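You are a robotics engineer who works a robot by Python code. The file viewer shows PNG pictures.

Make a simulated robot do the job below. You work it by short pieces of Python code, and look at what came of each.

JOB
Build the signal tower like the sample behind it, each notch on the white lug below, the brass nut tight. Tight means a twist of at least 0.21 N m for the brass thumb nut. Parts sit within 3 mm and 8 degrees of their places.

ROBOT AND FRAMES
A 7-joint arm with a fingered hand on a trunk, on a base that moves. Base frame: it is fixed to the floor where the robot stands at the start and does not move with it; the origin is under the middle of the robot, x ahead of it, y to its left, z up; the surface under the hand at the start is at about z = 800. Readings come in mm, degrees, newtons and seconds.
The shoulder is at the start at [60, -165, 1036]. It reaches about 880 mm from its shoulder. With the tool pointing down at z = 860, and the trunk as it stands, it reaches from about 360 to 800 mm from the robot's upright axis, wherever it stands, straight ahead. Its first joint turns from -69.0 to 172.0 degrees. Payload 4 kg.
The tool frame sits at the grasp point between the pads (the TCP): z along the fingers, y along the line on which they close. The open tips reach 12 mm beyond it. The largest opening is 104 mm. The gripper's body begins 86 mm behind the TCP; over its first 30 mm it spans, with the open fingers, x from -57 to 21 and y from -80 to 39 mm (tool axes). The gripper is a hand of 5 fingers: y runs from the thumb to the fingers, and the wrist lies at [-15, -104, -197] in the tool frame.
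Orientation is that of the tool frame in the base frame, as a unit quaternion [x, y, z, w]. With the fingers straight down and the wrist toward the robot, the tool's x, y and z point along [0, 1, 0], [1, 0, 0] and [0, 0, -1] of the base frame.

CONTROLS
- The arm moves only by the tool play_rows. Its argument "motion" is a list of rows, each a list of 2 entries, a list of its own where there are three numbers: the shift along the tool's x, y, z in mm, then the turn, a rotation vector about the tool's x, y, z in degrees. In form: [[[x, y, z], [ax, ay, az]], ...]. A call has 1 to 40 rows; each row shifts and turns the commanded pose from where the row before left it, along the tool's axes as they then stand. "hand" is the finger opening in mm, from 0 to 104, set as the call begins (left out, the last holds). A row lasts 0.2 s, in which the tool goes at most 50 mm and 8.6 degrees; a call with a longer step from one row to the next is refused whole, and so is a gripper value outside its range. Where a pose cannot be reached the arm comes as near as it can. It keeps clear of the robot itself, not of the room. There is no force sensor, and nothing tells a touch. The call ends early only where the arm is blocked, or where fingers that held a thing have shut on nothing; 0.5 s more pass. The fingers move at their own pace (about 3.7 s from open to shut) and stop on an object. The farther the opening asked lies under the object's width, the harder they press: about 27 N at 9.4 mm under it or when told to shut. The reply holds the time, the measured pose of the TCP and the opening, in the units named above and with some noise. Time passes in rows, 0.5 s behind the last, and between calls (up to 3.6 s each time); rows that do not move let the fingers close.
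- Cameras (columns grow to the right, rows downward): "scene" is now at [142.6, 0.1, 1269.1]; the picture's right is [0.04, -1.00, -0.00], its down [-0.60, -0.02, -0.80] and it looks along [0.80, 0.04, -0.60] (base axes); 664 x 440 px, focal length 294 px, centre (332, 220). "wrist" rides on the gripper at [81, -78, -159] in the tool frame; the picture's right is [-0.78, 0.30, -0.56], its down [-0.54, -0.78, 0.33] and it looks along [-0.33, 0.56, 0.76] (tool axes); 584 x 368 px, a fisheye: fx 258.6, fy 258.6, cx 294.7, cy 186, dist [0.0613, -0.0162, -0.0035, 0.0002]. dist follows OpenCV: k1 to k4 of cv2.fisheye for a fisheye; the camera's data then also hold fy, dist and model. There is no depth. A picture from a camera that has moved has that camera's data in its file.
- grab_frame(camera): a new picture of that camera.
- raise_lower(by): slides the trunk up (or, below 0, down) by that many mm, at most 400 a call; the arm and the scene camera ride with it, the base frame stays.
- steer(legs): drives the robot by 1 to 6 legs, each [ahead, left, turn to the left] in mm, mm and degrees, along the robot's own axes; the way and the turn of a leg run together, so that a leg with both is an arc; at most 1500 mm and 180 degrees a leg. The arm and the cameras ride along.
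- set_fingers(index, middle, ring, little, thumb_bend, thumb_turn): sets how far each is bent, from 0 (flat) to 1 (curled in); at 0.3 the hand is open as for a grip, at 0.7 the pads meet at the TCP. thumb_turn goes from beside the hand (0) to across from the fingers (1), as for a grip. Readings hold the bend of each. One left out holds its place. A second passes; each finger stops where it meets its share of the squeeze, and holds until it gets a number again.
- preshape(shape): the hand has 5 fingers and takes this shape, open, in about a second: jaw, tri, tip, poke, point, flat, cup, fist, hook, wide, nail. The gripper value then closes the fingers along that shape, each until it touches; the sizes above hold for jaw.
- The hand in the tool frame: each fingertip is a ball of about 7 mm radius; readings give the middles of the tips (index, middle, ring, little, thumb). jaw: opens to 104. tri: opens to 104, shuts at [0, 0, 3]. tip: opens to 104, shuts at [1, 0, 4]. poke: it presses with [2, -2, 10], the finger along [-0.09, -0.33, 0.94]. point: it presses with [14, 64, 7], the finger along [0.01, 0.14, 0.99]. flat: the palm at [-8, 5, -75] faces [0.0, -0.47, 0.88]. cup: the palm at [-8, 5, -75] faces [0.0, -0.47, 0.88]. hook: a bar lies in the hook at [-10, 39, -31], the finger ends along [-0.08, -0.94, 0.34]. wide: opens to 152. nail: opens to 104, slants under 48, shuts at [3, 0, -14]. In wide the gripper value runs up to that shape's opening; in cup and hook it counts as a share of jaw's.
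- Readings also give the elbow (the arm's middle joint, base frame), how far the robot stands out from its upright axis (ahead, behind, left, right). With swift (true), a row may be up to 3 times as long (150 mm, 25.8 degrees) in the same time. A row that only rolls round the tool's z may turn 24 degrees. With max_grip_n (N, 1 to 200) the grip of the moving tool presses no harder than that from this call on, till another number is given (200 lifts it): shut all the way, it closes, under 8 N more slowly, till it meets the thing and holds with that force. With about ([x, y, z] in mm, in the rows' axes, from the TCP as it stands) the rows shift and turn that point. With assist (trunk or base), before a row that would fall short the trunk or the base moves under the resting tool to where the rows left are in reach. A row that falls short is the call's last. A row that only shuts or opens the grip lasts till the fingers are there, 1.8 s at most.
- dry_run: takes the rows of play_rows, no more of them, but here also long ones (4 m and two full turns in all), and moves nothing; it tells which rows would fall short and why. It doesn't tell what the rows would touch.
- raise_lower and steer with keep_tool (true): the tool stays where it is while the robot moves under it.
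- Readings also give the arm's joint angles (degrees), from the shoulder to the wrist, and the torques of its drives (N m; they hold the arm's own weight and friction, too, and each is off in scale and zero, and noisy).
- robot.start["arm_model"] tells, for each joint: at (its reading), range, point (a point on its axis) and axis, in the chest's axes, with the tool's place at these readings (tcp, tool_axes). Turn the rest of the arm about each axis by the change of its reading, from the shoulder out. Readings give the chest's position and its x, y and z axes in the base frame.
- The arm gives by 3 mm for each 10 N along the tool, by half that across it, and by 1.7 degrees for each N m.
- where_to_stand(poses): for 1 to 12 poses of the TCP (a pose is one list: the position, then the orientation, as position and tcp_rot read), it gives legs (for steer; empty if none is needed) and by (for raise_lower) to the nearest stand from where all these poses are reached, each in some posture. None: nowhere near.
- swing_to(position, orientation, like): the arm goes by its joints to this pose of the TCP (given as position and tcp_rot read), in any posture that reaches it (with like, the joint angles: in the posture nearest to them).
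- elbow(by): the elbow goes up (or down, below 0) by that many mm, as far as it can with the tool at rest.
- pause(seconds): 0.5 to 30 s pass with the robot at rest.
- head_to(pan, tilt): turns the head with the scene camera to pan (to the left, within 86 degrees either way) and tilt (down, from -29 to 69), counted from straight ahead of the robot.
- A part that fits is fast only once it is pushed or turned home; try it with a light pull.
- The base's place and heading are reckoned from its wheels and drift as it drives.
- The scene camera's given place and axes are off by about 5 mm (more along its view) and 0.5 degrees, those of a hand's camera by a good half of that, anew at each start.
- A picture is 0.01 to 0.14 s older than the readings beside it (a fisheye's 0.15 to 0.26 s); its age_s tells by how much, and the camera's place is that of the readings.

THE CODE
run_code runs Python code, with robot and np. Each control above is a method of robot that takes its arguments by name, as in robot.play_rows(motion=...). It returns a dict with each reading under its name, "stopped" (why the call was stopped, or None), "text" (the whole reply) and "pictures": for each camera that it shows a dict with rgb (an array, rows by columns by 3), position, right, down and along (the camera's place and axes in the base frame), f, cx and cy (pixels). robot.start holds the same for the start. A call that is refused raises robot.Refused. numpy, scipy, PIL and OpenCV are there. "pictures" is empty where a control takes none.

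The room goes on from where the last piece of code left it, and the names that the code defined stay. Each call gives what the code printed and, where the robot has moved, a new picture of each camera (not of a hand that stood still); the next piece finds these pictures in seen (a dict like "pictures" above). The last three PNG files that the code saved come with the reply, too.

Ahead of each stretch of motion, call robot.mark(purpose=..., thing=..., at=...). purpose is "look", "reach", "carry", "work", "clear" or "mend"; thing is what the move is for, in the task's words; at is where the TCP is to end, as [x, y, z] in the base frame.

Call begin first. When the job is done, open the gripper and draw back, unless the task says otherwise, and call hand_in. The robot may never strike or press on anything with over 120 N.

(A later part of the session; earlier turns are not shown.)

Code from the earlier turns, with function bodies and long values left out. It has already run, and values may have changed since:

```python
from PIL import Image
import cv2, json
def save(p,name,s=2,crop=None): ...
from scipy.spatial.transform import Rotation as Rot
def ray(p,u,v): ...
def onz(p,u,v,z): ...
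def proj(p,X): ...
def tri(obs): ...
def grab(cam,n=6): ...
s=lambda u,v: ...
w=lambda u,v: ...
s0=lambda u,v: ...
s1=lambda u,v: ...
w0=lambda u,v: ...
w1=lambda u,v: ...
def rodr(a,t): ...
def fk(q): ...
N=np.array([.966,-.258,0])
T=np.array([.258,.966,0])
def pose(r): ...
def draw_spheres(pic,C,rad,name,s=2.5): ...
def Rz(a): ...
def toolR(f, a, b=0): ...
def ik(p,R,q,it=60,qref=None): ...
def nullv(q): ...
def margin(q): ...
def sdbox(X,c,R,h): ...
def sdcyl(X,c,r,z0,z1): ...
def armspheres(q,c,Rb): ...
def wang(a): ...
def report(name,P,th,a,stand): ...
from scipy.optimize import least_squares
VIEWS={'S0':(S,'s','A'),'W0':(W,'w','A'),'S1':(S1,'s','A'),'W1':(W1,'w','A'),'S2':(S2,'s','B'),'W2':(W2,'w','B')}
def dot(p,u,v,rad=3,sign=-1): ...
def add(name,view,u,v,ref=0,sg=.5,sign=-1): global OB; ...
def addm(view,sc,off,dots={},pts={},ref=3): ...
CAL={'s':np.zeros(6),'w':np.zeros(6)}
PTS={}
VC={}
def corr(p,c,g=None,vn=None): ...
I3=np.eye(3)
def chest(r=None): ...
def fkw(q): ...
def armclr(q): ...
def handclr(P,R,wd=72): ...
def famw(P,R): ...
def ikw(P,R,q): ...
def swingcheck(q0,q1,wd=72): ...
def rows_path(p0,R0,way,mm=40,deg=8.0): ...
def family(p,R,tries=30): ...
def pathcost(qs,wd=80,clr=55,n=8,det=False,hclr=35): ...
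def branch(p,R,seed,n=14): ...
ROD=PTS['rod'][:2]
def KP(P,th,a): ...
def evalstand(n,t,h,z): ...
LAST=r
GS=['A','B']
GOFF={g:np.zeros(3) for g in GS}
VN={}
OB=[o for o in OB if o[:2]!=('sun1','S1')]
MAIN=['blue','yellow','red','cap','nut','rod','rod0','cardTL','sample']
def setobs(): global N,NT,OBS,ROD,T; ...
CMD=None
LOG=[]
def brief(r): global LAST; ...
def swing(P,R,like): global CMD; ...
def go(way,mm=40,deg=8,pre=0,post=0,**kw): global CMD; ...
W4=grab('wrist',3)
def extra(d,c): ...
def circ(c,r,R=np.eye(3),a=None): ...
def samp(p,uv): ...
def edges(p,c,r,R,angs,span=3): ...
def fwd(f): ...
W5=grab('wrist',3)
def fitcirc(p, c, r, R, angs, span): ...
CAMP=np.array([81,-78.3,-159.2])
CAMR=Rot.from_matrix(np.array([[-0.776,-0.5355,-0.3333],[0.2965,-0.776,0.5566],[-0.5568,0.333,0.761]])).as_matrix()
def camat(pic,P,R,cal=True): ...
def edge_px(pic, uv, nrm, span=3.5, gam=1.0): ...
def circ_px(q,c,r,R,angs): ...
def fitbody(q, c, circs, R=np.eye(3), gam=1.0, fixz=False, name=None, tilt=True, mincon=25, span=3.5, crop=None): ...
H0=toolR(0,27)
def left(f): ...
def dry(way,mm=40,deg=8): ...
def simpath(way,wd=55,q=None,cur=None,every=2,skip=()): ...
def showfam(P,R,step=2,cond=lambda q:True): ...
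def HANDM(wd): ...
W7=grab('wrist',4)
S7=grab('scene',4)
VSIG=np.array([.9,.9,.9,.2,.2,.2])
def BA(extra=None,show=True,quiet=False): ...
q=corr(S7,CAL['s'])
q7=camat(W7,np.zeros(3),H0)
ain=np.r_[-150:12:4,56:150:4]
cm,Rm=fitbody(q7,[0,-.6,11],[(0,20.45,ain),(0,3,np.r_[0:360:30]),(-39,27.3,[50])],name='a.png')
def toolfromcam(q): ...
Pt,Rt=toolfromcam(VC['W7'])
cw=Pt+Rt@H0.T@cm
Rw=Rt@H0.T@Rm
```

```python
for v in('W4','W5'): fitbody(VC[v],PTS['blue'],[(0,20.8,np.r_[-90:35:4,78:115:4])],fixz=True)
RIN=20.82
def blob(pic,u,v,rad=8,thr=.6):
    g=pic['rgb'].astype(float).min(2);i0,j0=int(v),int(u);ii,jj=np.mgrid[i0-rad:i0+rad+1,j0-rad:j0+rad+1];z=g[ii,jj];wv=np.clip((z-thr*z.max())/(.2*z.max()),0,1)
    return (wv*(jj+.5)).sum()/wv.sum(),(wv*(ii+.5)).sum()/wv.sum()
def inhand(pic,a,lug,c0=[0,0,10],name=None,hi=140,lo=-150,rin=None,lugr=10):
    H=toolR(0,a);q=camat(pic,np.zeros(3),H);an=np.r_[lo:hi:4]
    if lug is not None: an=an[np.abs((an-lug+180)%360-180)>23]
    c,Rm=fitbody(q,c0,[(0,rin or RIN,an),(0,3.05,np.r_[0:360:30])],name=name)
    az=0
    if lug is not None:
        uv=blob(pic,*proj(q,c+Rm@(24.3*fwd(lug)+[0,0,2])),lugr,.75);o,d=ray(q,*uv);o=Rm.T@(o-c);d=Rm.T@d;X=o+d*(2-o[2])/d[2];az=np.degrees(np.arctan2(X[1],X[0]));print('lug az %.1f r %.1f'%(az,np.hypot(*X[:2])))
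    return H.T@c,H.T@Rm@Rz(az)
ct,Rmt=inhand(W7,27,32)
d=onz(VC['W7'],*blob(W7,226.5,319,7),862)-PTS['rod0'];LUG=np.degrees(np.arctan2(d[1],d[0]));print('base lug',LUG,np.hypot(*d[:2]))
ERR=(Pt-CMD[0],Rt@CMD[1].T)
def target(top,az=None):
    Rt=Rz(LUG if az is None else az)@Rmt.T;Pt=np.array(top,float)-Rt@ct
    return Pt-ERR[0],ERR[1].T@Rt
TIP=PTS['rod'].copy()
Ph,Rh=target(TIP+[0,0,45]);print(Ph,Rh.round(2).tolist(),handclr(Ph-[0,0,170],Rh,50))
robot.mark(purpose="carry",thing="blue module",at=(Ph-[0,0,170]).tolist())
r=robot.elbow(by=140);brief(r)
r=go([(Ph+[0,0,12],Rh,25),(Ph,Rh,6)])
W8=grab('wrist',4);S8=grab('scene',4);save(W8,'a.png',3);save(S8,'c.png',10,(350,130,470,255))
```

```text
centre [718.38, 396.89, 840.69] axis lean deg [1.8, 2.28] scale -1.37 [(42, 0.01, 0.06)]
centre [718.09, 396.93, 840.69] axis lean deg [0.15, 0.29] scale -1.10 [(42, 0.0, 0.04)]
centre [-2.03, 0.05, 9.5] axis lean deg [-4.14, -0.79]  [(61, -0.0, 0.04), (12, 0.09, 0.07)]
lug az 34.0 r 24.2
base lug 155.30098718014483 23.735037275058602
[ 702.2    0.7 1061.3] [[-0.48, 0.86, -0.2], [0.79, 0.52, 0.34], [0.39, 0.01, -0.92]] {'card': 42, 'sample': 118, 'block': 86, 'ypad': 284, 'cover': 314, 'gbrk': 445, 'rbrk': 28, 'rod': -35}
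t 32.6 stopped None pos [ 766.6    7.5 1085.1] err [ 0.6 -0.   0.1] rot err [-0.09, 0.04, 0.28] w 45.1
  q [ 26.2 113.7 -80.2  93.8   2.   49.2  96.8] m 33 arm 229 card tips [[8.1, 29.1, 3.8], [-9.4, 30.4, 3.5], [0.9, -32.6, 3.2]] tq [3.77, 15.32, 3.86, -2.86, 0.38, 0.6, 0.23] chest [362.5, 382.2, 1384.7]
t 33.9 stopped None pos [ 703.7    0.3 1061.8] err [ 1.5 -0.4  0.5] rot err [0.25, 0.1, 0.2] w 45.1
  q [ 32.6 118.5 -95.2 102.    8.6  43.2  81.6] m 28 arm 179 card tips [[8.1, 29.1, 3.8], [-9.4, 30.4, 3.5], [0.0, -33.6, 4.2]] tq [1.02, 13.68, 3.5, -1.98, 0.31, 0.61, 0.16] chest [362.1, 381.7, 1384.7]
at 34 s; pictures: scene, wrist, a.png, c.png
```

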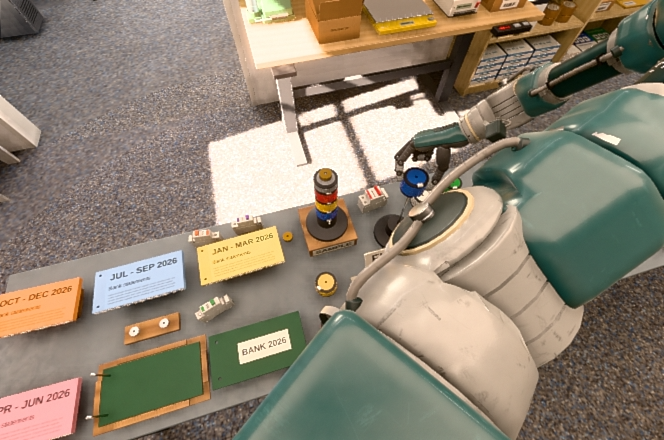

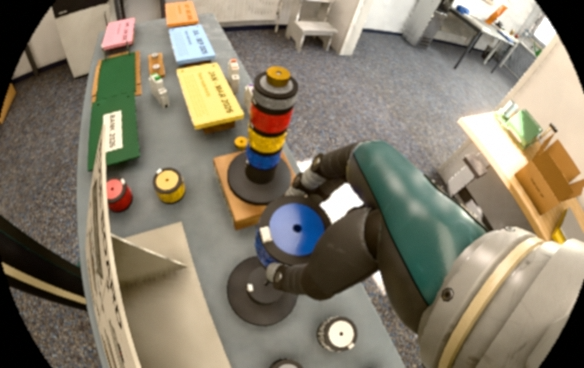

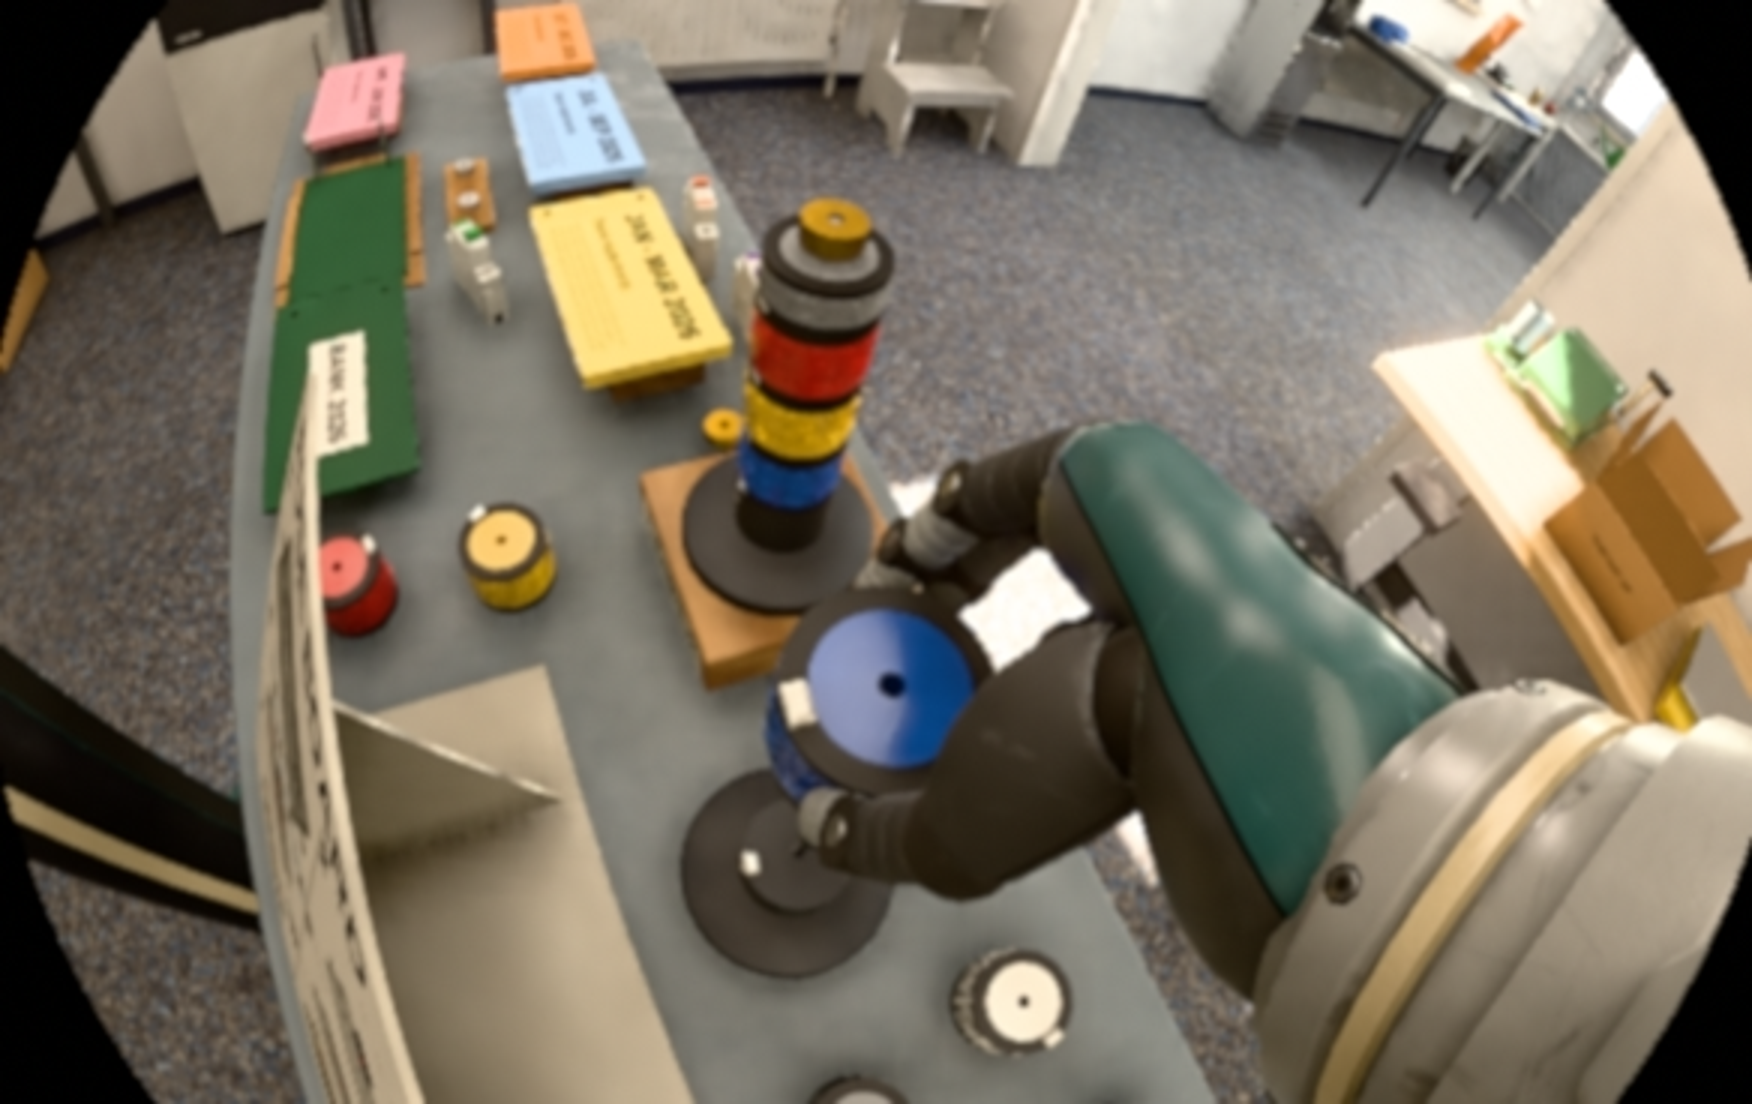

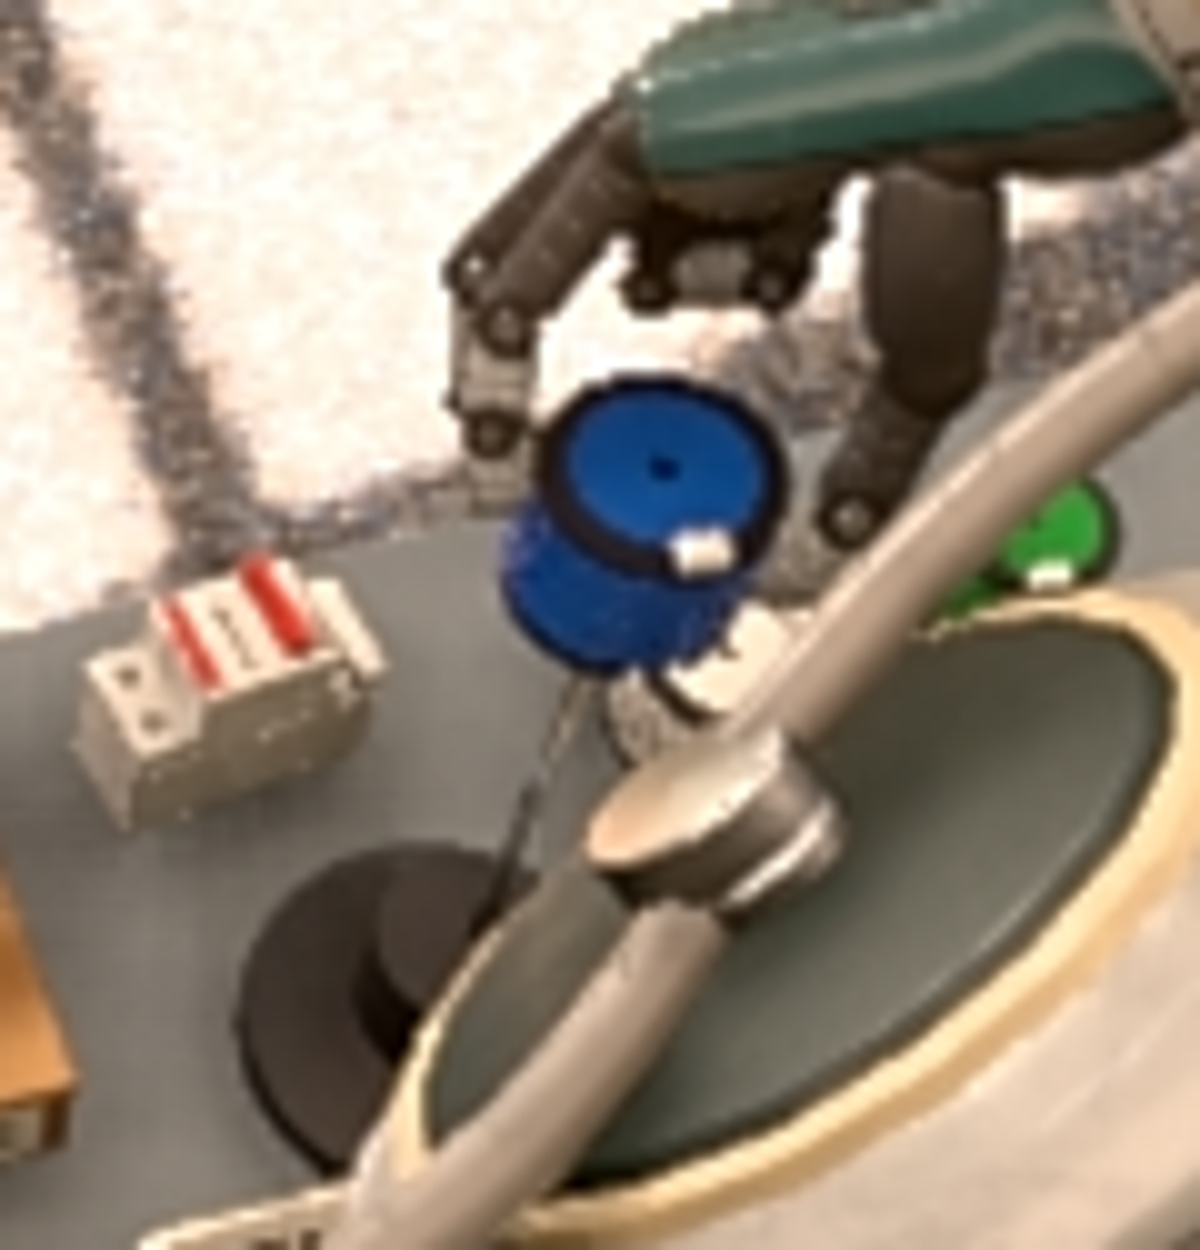

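```python
def autoview(name,pic,kind,dots=(),blobs=(),corners=(),show=None):
    VIEWS[name]=(pic,kind,'C');q=corr(pic,CAL[kind]);tiles=[]
    for n in list(dots)+list(blobs)+list(corners):
        uv=proj(q,PTS[n]);D=np.linalg.norm(PTS[n]-q['position']);k=q['f']/D
        if n in dots:
            sg=1 if n in('sample','rod') else -1
            g=cv2.GaussianBlur(pic['rgb'].astype(np.float32).mean(2),(0,0),.8)-cv2.GaussianBlur(pic['rgb'].astype(np.float32).mean(2),(0,0),2.)
            j0,i0=int(uv[0]),int(uv[1]);z=sg*g[i0-2:i0+3,j0-2:j0+3];i,j=np.unravel_index(z.argmax(),z.shape)
            u,v=dot(pic,j0+j-1.5,i0+i-1.5,max(2,int(round(6.5*k))),sg);add(n,name,u,v,0,.25 if n!='sample' else .35)
        elif n in blobs: u,v=blob(pic,*uv,max(4,int(10*k)));add(n,name,u,v,0,.35)
        else:
            g=pic['rgb'].astype(np.float32).mean(2);c=cv2.cornerSubPix(g,np.float32([[uv-.5]]),(4,4),(-1,-1),(3,30,.01))[0,0]+.5;u,v=map(float,c);add(n,name,u,v,0,.6)
        x0,y0=int(uv[0])-10,int(uv[1])-10;im=np.array(Image.fromarray(pic['rgb']).crop((x0,y0,x0+21,y0+21)).resize((168,168),Image.BICUBIC))
        cv2.drawMarker(im,(int((u-x0)*8),int((v-y0)*8)),(0,255,0),0,10);cv2.putText(im,n,(2,14),0,.5,(255,0,255));tiles.append(im)
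    if show:
        while len(tiles)%7: tiles.append(tiles[0]*0)
        Image.fromarray(np.vstack([np.hstack(tiles[i:i+7]) for i in range(0,len(tiles),7)])).save(show)
def addcirc(n,view,c,r,angs,**k):
    q=VC.get(view) or corr(VIEWS[view][0],CAL[VIEWS[view][1]]);cc,_=fitbody(q,c,[(0,r,angs)],fixz=True,tilt=False,**k);add(n,view,*proj(q,cc),0,.15)
autoview('W8',W8,'w',['yellow','red','white','nut','yh1','yh2','sample','gh2'],['baselug'],['foot','lab'],'a.png')
autoview('S8',S8,'s',['yellow','nut','yh1','yh2','gh','gh2','wn','wn2','bh','bh2','sample'],[],['lab','lab2'],'b.png')
autoview('S7',S7,'s',['sample'])
addcirc('disc','W7',np.r_[ROD,810],58,np.r_[0:360:6]);addcirc('disc','W8',np.r_[ROD,810],58,np.r_[100:330:6])
ct,Rmt=inhand(W8,27,34)
add('m7','W7',*proj(q7,cm),0,.15);add('m7','S7',350+47.3,110+41.5,3)
add('m8','W8',*proj(camat(W8,np.zeros(3),I3),ct),0,.15);add('m8','S8',350+66.3,130+46.6,3)
def extra(d,c):
    return np.r_[np.array([d[k][2]-d['blue'][2] for k in('yellow','red','white','green')])/.2,(d['disc']-d['rod0'])[:2]/.2,(d['disc'][2]-810)/4]
BA(extra,show=['rod','rod0','disc','m7','m8','blue'],quiet=True)
def modpose(view):
    global ERR
    Pt,Rt=toolfromcam(VC[view]);ERR=(Pt-CMD[0],Rt@CMD[1].T);cw=Pt+Rt@ct;Rw=Rt@Rmt
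    print('true-cmd',ERR[0],np.degrees(Rot.from_matrix(ERR[1]).as_rotvec()),'| top-tip',(cw-PTS['rod']).round(2).tolist(),'lean',np.degrees(Rw[:2,2]).round(2).tolist(),'bottom-tip',(cw-HM*Rw[:,2]-PTS['rod']).round(2).tolist(),'lug %.1f'%np.degrees(np.arctan2(Rw[1,0],Rw[0,0])))
    return cw,Rw
HM=40;cw,Rw=modpose('W8');print('stereo top-tip',(PTS['m8']-PTS['rod']).round(2).tolist())
```

```text
centre [702.43, -1.68, 810.0] axis lean deg [0.0, 0.0] scale 3.19 [(60, 0.0, 0.11)]
centre [701.95, -3.0, 810.0] axis lean deg [0.0, 0.0] scale 1.87 [(36, 0.02, 0.17)]
centre [-2.28, 0.29, 9.39] axis lean deg [-3.75, -0.65]  [(62, -0.0, 0.05), (12, -0.01, 0.06)]
lug az 34.3 r 24.0
cost 167 404 {'s': [1.05, 2.56, 2.27, -0.55, 0.38, 0.32], 'w': [0.08, -0.37, -5.99, -0.07, -0.25, -0.09]} sd w [1.21, 1.26, 1.87, 0.11, 0.12, 0.15]
W7 20 rms 0.27 [-0.93, -0.83, 0.33, 0.08, -0.18, 0.01] []
W8 13 rms 0.93 [1.39, 0.8, 0.5, 0.03, 0.36, -0.28] [('yellow', [-1.5, -0.3]), ('red', [-1.7, 0.1]), ('white', [0.7, -0.1]), ('nut', [-0.4, -0.8]), ('yh1', [1.3, 1.4]), ('yh2', [-0.1, 2.0]), ('gh2', [2.0, -0.2]), ('lab', [-1.8, -0.2])]
S8 14 rms 0.24 [-0.11, -0.24, 0.64, -0.04, 0.04, 0.07] [('gh', [0.8, 0.4])]
blue [718.  396.6 840.5] [1.  0.9 2.2] nt 581 579
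disc [702.1  -2.  802.8] [1.1 1.1 3.3] nt 675 192
m7 [ 766.6    4.5 1094.3] [1.1 1.  2.2] nt 736 216
m8 [ 703.2   -1.3 1073.7] [1.1 1.1 2.3] nt 676 193
rod [ 702.1   -2.1 1025.6] [1.1 1.  2.2] nt 675 192
rod0 [702.1  -2.1 860.1] [1.1 1.  2.4] nt 675 192
true-cmd [ 2.1  0.5 -2.1] [ 0.2  0.3 -0.2] | top-tip [2.78, 1.56, 43.09] lean [0.39, 0.03] bottom-tip [2.51, 1.54, 3.09] lug 155.2
stereo top-tip [1.13, 0.7, 48.01]
at 34 s; pictures: a.png, b.png
```

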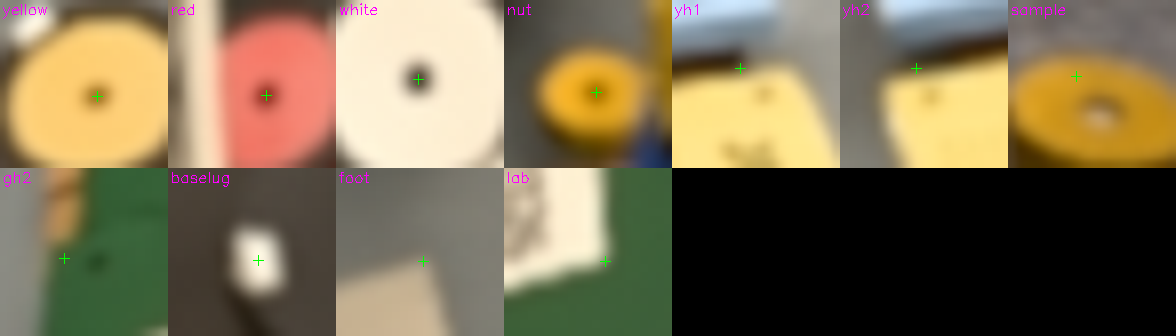

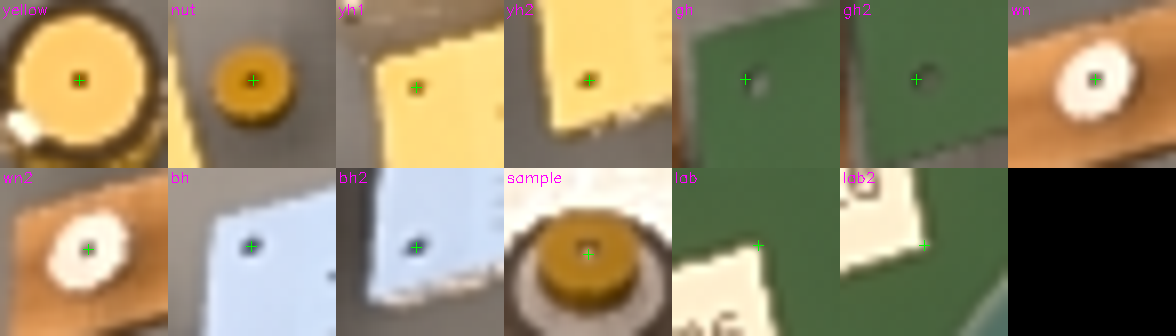

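```python
def pnp(name):
    pic,kind,_=VIEWS[name];O=[o for o in OB if o[1]==name and o[0] in PTS];X=np.array([PTS[o[0]] for o in O]);uv=np.array([o[2:5] for o in O])
    f=lambda x:np.r_[((proj(corr(pic,CAL[kind],None,x),X)-uv[:,:2])/uv[:,2:]).ravel(),x/VSIG]
    x=least_squares(f,np.zeros(6),loss='soft_l1',f_scale=2).x;VN[name]=x;VC[name]=corr(pic,CAL[kind],None,x)
    return {o[0]:e.round(1).tolist() for o,e in zip(O,proj(VC[name],X)-uv[:,:2])}
def autoview(name,pic,kind,first=(),dots=(),blobs=(),corners=(),show=None):
    global OB
    OB=[o for o in OB if o[1]!=name or o[0] not in list(first)+list(dots)+list(blobs)+list(corners)]
    VIEWS[name]=(pic,kind,'C');q=corr(pic,CAL[kind]);tiles=[];gr=pic['rgb'].astype(np.float32).mean(2)
    g=cv2.GaussianBlur(gr,(0,0),.8)-cv2.GaussianBlur(gr,(0,0),2.)
    for ps,L in enumerate((first,list(dots)+list(blobs)+list(corners))):
      if ps: pnp(name);q=VC[name]
      for n in L:
        uv=proj(q,PTS[n]);D=np.linalg.norm(PTS[n]-q['position']);k=q['f']/D
        if not(5<uv[0]<gr.shape[1]-6 and 5<uv[1]<gr.shape[0]-6): print('out',n);continue
        if n in first or n in dots:
            sg=1 if n in('sample','rod') else -1;u,v=uv
            if not ps: j0,i0=int(uv[0]),int(uv[1]);z=sg*g[i0-3:i0+4,j0-3:j0+4];i,j=np.unravel_index(z.argmax(),z.shape);u,v=j0+j-2.5,i0+i-2.5
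            u,v=dot(pic,u,v,max(2,int(round(6.5*k))),sg);add(n,name,u,v,0,.25 if n!='sample' else .5)
        elif n in blobs: u,v=blob(pic,*uv,max(4,int(10*k)));add(n,name,u,v,0,.35)
        else: c=cv2.cornerSubPix(gr,np.float32([[uv-.5]]),(4,4),(-1,-1),(3,30,.01))[0,0]+.5;u,v=map(float,c);add(n,name,u,v,0,.7)
        x0,y0=int(uv[0])-10,int(uv[1])-10;im=np.array(Image.fromarray(pic['rgb']).crop((x0,y0,x0+21,y0+21)).resize((168,168),Image.BICUBIC))
        cv2.drawMarker(im,(int((u-x0)*8),int((v-y0)*8)),(0,255,0),0,10);cv2.putText(im,n,(2,14),0,.5,(255,0,255));tiles.append(im)
    print(name,pnp(name))
    if show:
        while len(tiles)%7: tiles.append(tiles[0]*0)
        Image.fromarray(np.vstack([np.hstack(tiles[i:i+7]) for i in range(0,len(tiles),7)])).save(show)
OB=[o for o in OB if not(o[1]=='S8' and o[0] in('gh','gh2'))];del PTS['m8']
autoview('W8',W8,'w',['yellow','red','white','nut'],['yh1','yh2','sample','gh2'],['baselug'],['foot','lab'],'a.png')
def extra(d,c):
    return np.r_[np.array([d[k][2]-d['blue'][2] for k in('yellow','red','white','green')])/.2,(d['disc']-d['rod0'])[:2]/.3,(d['disc'][2]-806)/4]
OB=[(o[0],o[1],o[2],o[3],.3) if o[0]=='disc' else o for o in OB]
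BA(extra,show=['rod','rod0','disc','m7','m8','blue'],quiet=True)
ct,Rmt=inhand(W8,27,34)
cw,Rw=modpose('W8');print('stereo top-tip',(PTS['m8']-PTS['rod']).round(2).tolist())
```

```text
W8 {'disc': [0.1, -0.0], 'yellow': [-0.2, 0.0], 'red': [-0.2, 0.0], 'white': [-0.0, 0.1], 'nut': [0.5, 0.3], 'yh1': [0.1, 0.1], 'yh2': [0.1, 0.1], 'sample': [-2.1, -0.5], 'gh2': [-0.4, -0.5], 'baselug': [0.1, -0.1], 'foot': [0.7, -0.1], 'lab': [-0.2, 0.0]}
cost 81 400 {'s': [0.52, 3.11, 2.88, -0.52, 0.35, 0.33], 'w': [-0.6, -0.2, -5.92, 0.0, -0.25, -0.13]} sd w [1.19, 1.24, 1.82, 0.11, 0.11, 0.15]
W7 20 rms 0.24 [0.38, -0.55, -0.34, 0.06, -0.12, -0.04] []
W8 13 rms 0.32 [-0.35, 0.39, 2.72, 0.05, 0.05, 0.01] []
S8 12 rms 0.14 [0.19, -0.02, 0.48, -0.02, 0.04, 0.01] []
blue [718.4 397.1 840.5] [1.  0.8 2.1] nt 581 580
disc [702.8  -1.4 804.1] [1.1 1.  3. ] nt 676 193
m7 [ 767.1    5.1 1093.8] [1.  0.9 2.1] nt 736 217
m8 [ 703.2   -0.2 1073.1] [1.  1.  2.2] nt 676 194
rod [ 702.8   -1.4 1025.4] [1.  1.  2.1] nt 676 193
rod0 [702.8  -1.4 860. ] [1.  1.  2.3] nt 676 193
centre [-1.87, 0.32, 10.21] axis lean deg [-3.75, -0.67]  [(62, -0.0, 0.05), (12, -0.01, 0.06)]
lug az 34.3 r 24.0
true-cmd [1.2 0.5 0.6] [0.2 0.  0.1] | top-tip [0.86, 1.36, 46.82] lean [0.1, 0.02] bottom-tip [0.79, 1.34, 6.82] lug 155.5
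stereo top-tip [0.44, 1.19, 47.7]
at 34 s; pictures: a.png
```

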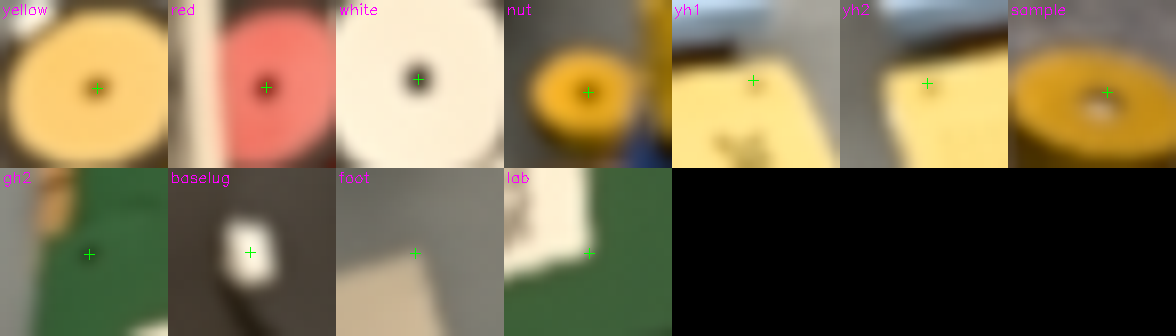

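```python
OB=[o for o in OB if o[:2]!=('sample','W8')]
def facing(view,c,half=105,step=6):
    d=VC[view]['position']-c;return np.degrees(np.arctan2(d[1],d[0]))+np.arange(-half,half+1,step)
def addscap(view,name=None):
    c=PTS.get('scap',PTS['sample']-[0,0,14]);q=VC[view];k=q['f']/np.linalg.norm(c-q['position'])
    cc,_=fitbody(q,c,[(0,20.8,facing(view,c))],fixz=True,tilt=False,span=min(2.6,max(1.6,3.3*k)),name=name,crop=(*(proj(q,c)-35).astype(int),70));add('scap',view,*proj(q,cc),0,.2)
for v,nm in(('W7','a.png'),('W8','b.png'),('S7',None),('S8','c.png'),('S2',None),('S3',None),('W2',None)): addscap(v,nm)
BA(extra,show=['rod','rod0','disc','m7','m8','blue','scap'],quiet=True)
ct,Rmt=inhand(W8,27,34)
cw,Rw=modpose('W8');print('stereo top-tip',(PTS['m8']-PTS['rod']).round(2).tolist())
```

```text
centre [814.55, 159.96, 1057.77] axis lean deg [0.0, 0.0] scale -1.00 [(36, 0.0, 0.07)]
centre [812.34, 157.39, 1057.77] axis lean deg [0.0, 0.0] scale -2.34 [(36, -0.01, 0.05)]
centre [814.2, 161.65, 1057.77] axis lean deg [0.0, 0.0] scale 0.46 [(36, -0.0, 0.07)]
centre [814.52, 161.73, 1057.77] axis lean deg [0.0, 0.0] scale -0.09 [(36, -0.01, 0.04)]
centre [814.04, 162.18, 1057.77] axis lean deg [0.0, 0.0] scale -0.55 [(36, 0.0, 0.05)]
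centre [814.04, 162.07, 1057.77] axis lean deg [0.0, 0.0] scale -0.59 [(36, -0.01, 0.07)]
centre [815.36, 161.68, 1057.77] axis lean deg [0.0, 0.0] scale 0.89 [(36, -0.01, 0.03)]
cost 82 409 {'s': [0.34, 3.42, 2.98, -0.48, 0.36, 0.32], 'w': [-0.54, -0.28, -5.78, 0.0, -0.25, -0.14]} sd w [1.2, 1.23, 1.81, 0.11, 0.11, 0.14]
W7 21 rms 0.23 [0.56, -1.03, -0.73, 0.1, -0.09, -0.04] []
W8 13 rms 0.20 [-0.51, 0.8, 4.06, -0.05, 0.05, 0.01] []
S8 13 rms 0.14 [0.23, -0.08, 0.31, -0.02, 0.04, 0.02] []
blue [718.5 396.9 840.6] [1.  0.9 2.1] nt 581 580
disc [703.   -1.6 804.6] [1.1 1.  3. ] nt 676 192
m7 [ 767.4    4.8 1093.4] [1.  1.  2.1] nt 736 216
m8 [ 703.6    0.1 1073.5] [1.  1.  2.2] nt 676 194
rod [ 703.    -1.7 1025.3] [1.  1.  2.1] nt 676 192
rod0 [703.   -1.7 860.1] [1.  1.  2.3] nt 676 192
scap [ 815.7  161.1 1055.6] [0.8 0.8 2. ] nt 740 380
centre [-1.91, 0.14, 10.15] axis lean deg [-3.74, -0.67]  [(62, -0.0, 0.05), (12, -0.01, 0.06)]
lug az 34.3 r 24.0
true-cmd [1.1 0.6 1.8] [0.1 0.  0.1] | top-tip [0.69, 1.78, 48.08] lean [0.08, 0.12] bottom-tip [0.63, 1.7, 8.08] lug 155.5
stereo top-tip [0.61, 1.75, 48.19]
at 34 s; pictures: a.png, b.png, c.png
```

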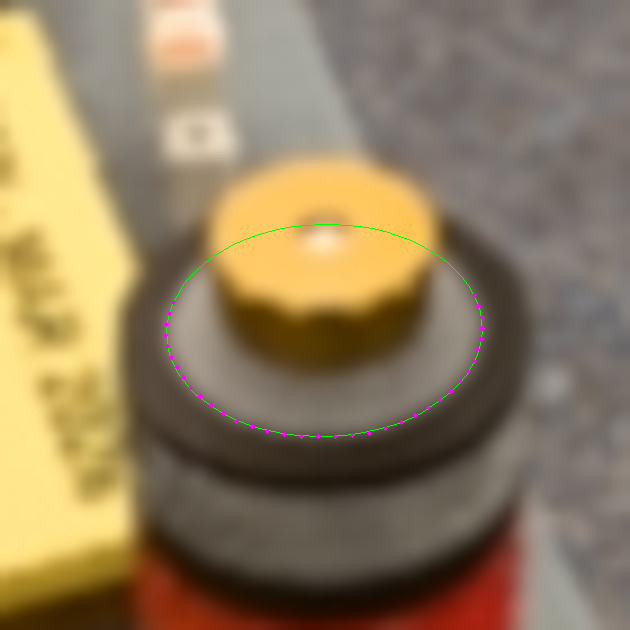

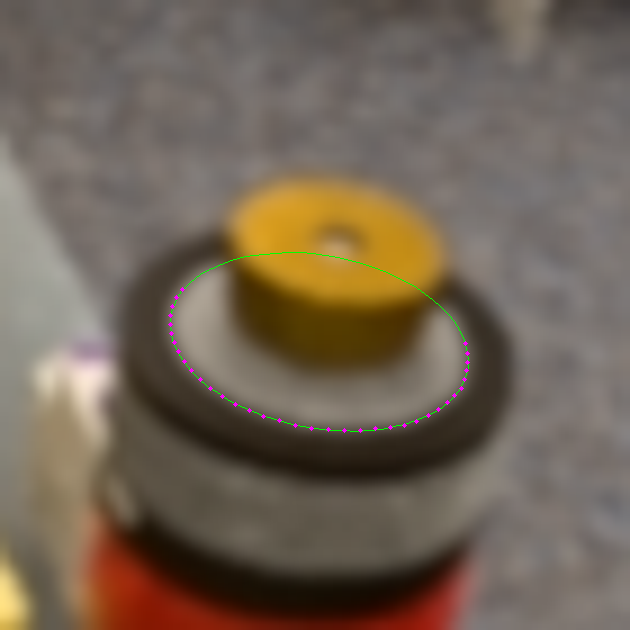

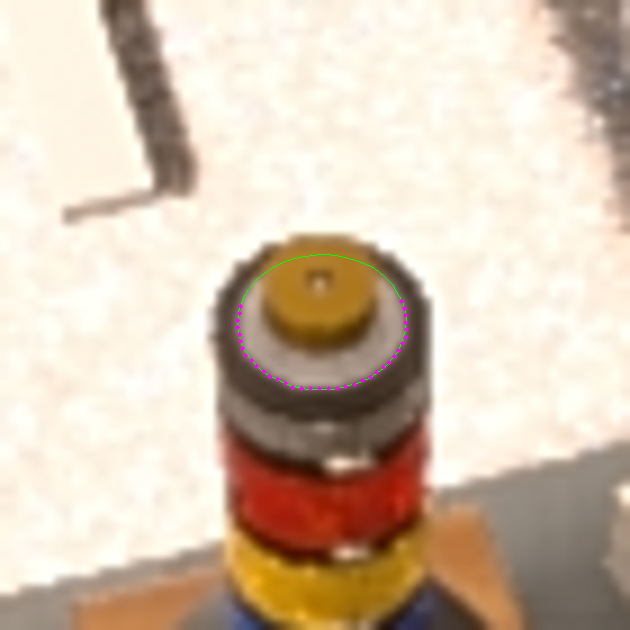

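```python
def fuse(pic,cmd,rd):
    p,R=pose(rd);Rc_=Rot.from_matrix(np.array([pic['right'],pic['down'],pic['along']]).T).as_matrix()@CAMR.T;pc=pic['position']-Rc_@CAMP
    Rm=Rot.from_matrix([cmd[1],R]).mean().as_matrix()
    return camat(pic,.5*cmd[0]+.3*p+.2*pc,Rm,False)
for nm,pic,i in(('W4',W4,0),('W5',W5,1),('W7',W7,3),('W8',W8,5)): VIEWS[nm]=(fuse(pic,*LOG[i]),'w','C')
BA(extra,show=['rod','m8'],quiet=True);print({k:VN[k].round(2).tolist() for k in('W4','W5')})
ct,Rmt=inhand(W8,27,34);cw,Rw=modpose('W8');print('stereo top-tip',(PTS['m8']-PTS['rod']).round(2).tolist())
off=cw-HM*Rw[:,2]-PTS['rod'];assert np.hypot(*off[:2])<3
P1=CMD[0]-[off[0],off[1],0];Rh=CMD[1]
r=go([(P1-[0,0,2],Rh,3),(P1-[0,0,off[2]+4],Rh,2)])
def look(name,a=27,lug=34,first=('yellow','red','white','nut'),dots=('yh1','yh2'),blobs=('baselug',),scap=True,n=4,**k):
    global ct,Rmt
    pic=fuse(grab('wrist',n),CMD,LAST);autoview(name,pic,'w',first,dots,blobs)
    if scap: addscap(name);pnp(name)
    ct,Rmt=inhand(pic,a,lug,name='b.png',**k);save(pic,'a.png',3);return modpose(name)
cw,Rw=look('W9')
```

```text
cost 81 409 {'s': [0.4, 3.64, 2.69, -0.47, 0.35, 0.29], 'w': [-0.71, -0.16, -5.97, 0.02, -0.22, -0.2]} sd w [1.2, 1.23, 1.85, 0.11, 0.11, 0.14]
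W7 21 rms 0.23 [-0.02, -1.24, -1.16, 0.01, -0.09, 0.08] []
W8 13 rms 0.20 [0.04, 0.86, 2.36, 0.01, -0.01, -0.01] []
S8 13 rms 0.14 [0.2, -0.06, 0.29, -0.02, 0.05, 0.01] []
m8 [ 703.4    0.2 1073.7] [1.  1.  2.2] nt 676 194
rod [ 702.9   -1.6 1025.5] [1.  1.1 2.1] nt 676 192
{'W4': [0.69, -0.29, -1.97, 0.12, 0.07, 0.03], 'W5': [-0.28, 0.47, 1.52, 0.02, -0.01, 0.12]}
centre [-1.89, 0.31, 10.27] axis lean deg [-3.7, -0.64]  [(62, 0.0, 0.05), (12, -0.01, 0.06)]
lug az 34.4 r 24.0
true-cmd [0.9 0.7 2.1] [0.1 0.  0.1] | top-tip [0.5, 1.78, 48.33] lean [0.06, 0.15] bottom-tip [0.46, 1.67, 8.33] lug 155.5
stereo top-tip [0.53, 1.79, 48.22]
t 35.7 stopped None pos [ 702.7   -0.9 1048. ] err [ 1.   0.1 -1. ] rot err [0.25, 0.1, 0.2] w 45.1
  q [ 33.3 116.7 -96.8 100.7   9.4  42.8  80.1] m 30 arm 170 card tips [[8.1, 29.1, 3.8], [-9.4, 30.4, 3.5], [0.0, -33.6, 4.2]] tq [1.5, 14.39, 3.43, -1.99, 0.27, 0.62, 0.15] chest [362.9, 381.7, 1385.3]
W9 {'yellow': [0.0, 0.2], 'red': [0.0, 0.2], 'white': [-0.3, 0.0], 'nut': [0.1, 0.5], 'yh1': [-0.1, -0.3], 'yh2': [-0.0, -0.5], 'baselug': [0.3, -0.6]}
centre [815.86, 161.93, 1055.8] axis lean deg [0.0, 0.0] scale 0.09 [(36, -0.01, 0.05)]
centre [-1.71, 0.28, 10.18] axis lean deg [-3.75, -0.57]  [(62, -0.01, 0.04), (12, -0.02, 0.05)]
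lug az 34.3 r 23.5
true-cmd [ 0.8 -0.1 -1.9] [ 0.3 -0.1  0.2] | top-tip [-0.09, -0.6, 31.9] lean [-0.07, -0.11] bottom-tip [-0.04, -0.52, -8.1] lug 155.6
at 36 s; pictures: scene, wrist, b.png, a.png
```

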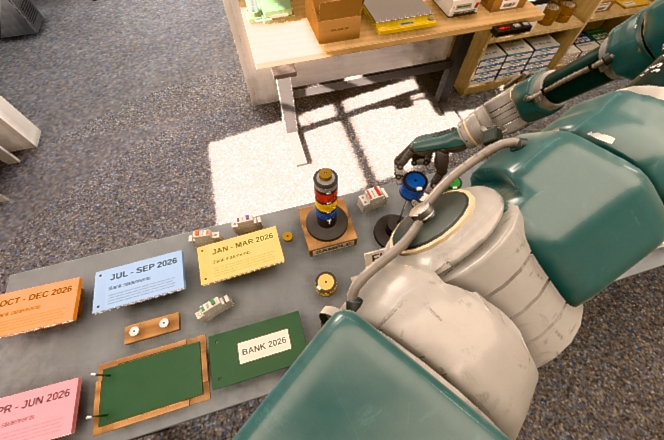

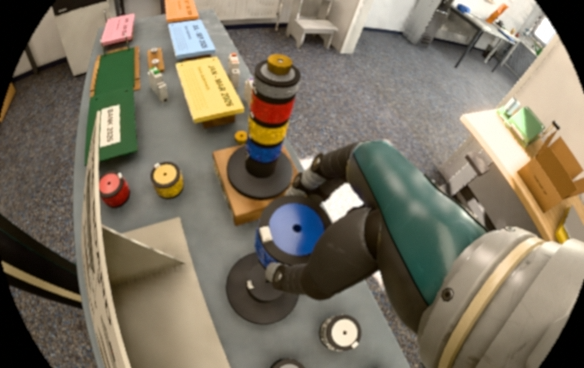

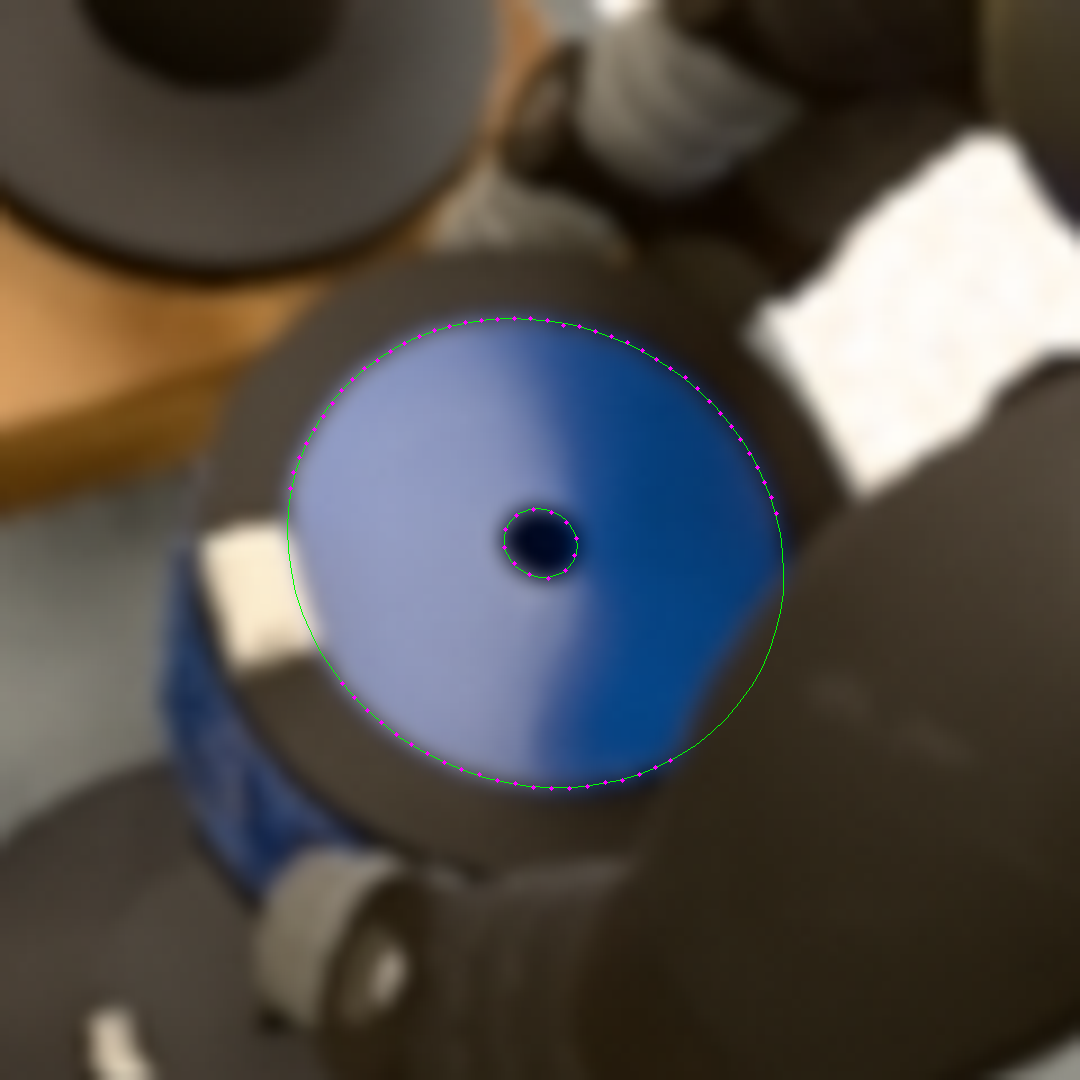

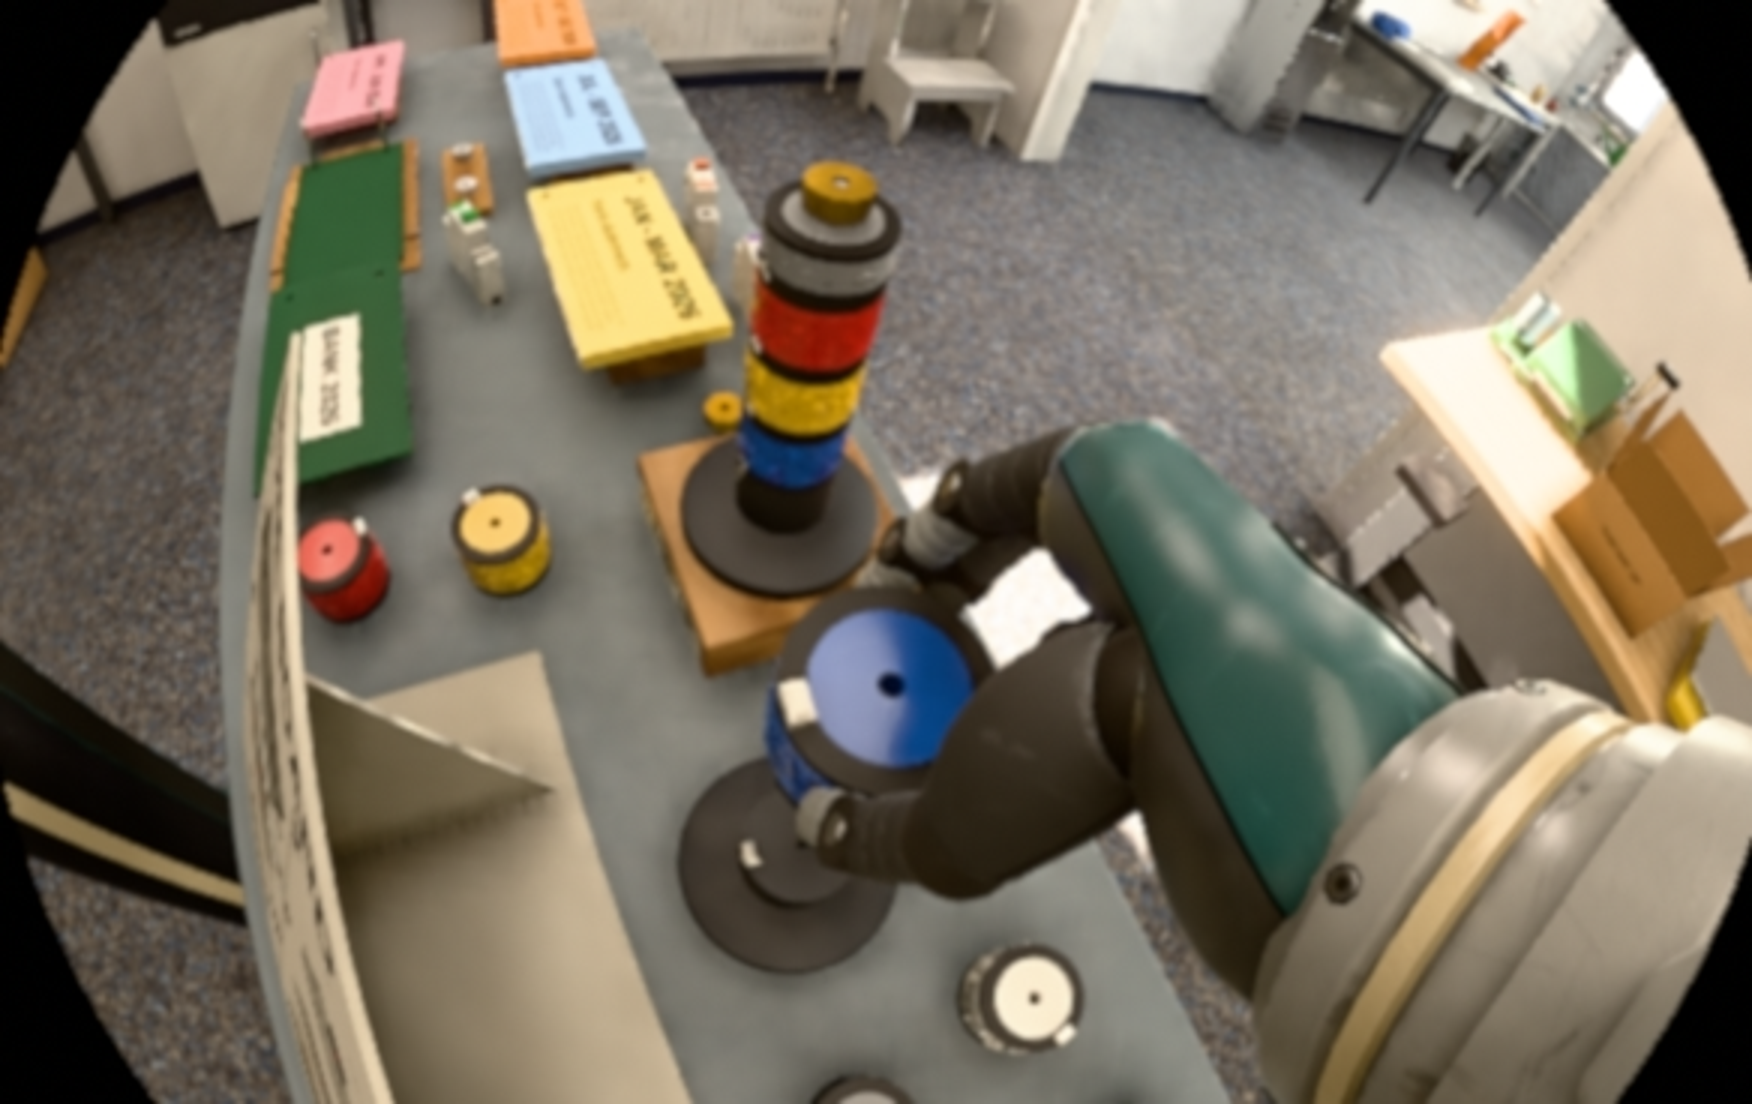

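```python
def quick(a=27,lug=34,**k):
    pic=grab('wrist',2);return inhand(pic,a,lug,**k)
ct0=ct.copy()
r=go([(CMD[0]-[0,0,8],Rh,3)]);c1,_=quick()
if np.linalg.norm(c1-ct0)<1.2:
    r=go([(CMD[0]-[0,0,50],Rh,8)])
cw,Rw=look('W10',scap=False)
```

```text
t 36.6 stopped None pos [ 702.3    0.9 1041.2] err [0.6 1.9 0.2] rot err [0.25, 0.1, 0.2] w 45.6
  q [ 33.7 115.6 -97.6 100.1   9.8  42.4  79.3] m 31 arm 164 card tips [[7.4, 28.1, 3.7], [-9.4, 30.4, 3.5], [1.1, -34.4, 3.4]] tq [1.88, 13.8, 3.12, -2.27, 0.35, 0.62, 0.16] chest [362.9, 381.7, 1385.3]
centre [-1.49, 0.29, 10.2] axis lean deg [-4.02, -0.7]  [(62, -0.01, 0.04), (12, 0.01, 0.1)]
lug az 33.1 r 23.1
t 38.5 stopped None pos [701.2  -1.5 990.7] err [-0.5 -0.5 -0.3] rot err [0.25, 0.1, 0.2] w 45.9
  q [  36.4  108.3 -104.2   95.    14.7   41.    72.6] m 38 arm 124 card tips [[7.4, 28.1, 3.7], [-9.8, 29.2, 3.8], [-0.4, -33.5, 3.2]] tq [2.4, 14.08, 2.93, -1.73, 0.22, 0.65, 0.17] chest [363.1, 381.6, 1385.3]
W10 {'yellow': [0.1, 0.1], 'red': [-0.2, -0.0], 'white': [-0.1, -0.2], 'nut': [0.1, 0.2], 'yh1': [0.0, -0.3], 'yh2': [0.0, 0.1], 'baselug': [0.0, -0.0]}
centre [-1.81, 0.38, 10.3] axis lean deg [-4.04, -0.28]  [(62, -0.01, 0.06), (11, 0.52, 0.17)]
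lug az 32.4 r 24.2
true-cmd [ 0.9  0.8 -0.9] [ 0.2 -0.1  0.2] | top-tip [-0.04, 0.2, -25.02] lean [-0.23, -0.44] bottom-tip [0.12, 0.51, -65.02] lug 153.7
at 38 s; pictures: scene, wrist, b.png, a.png
```

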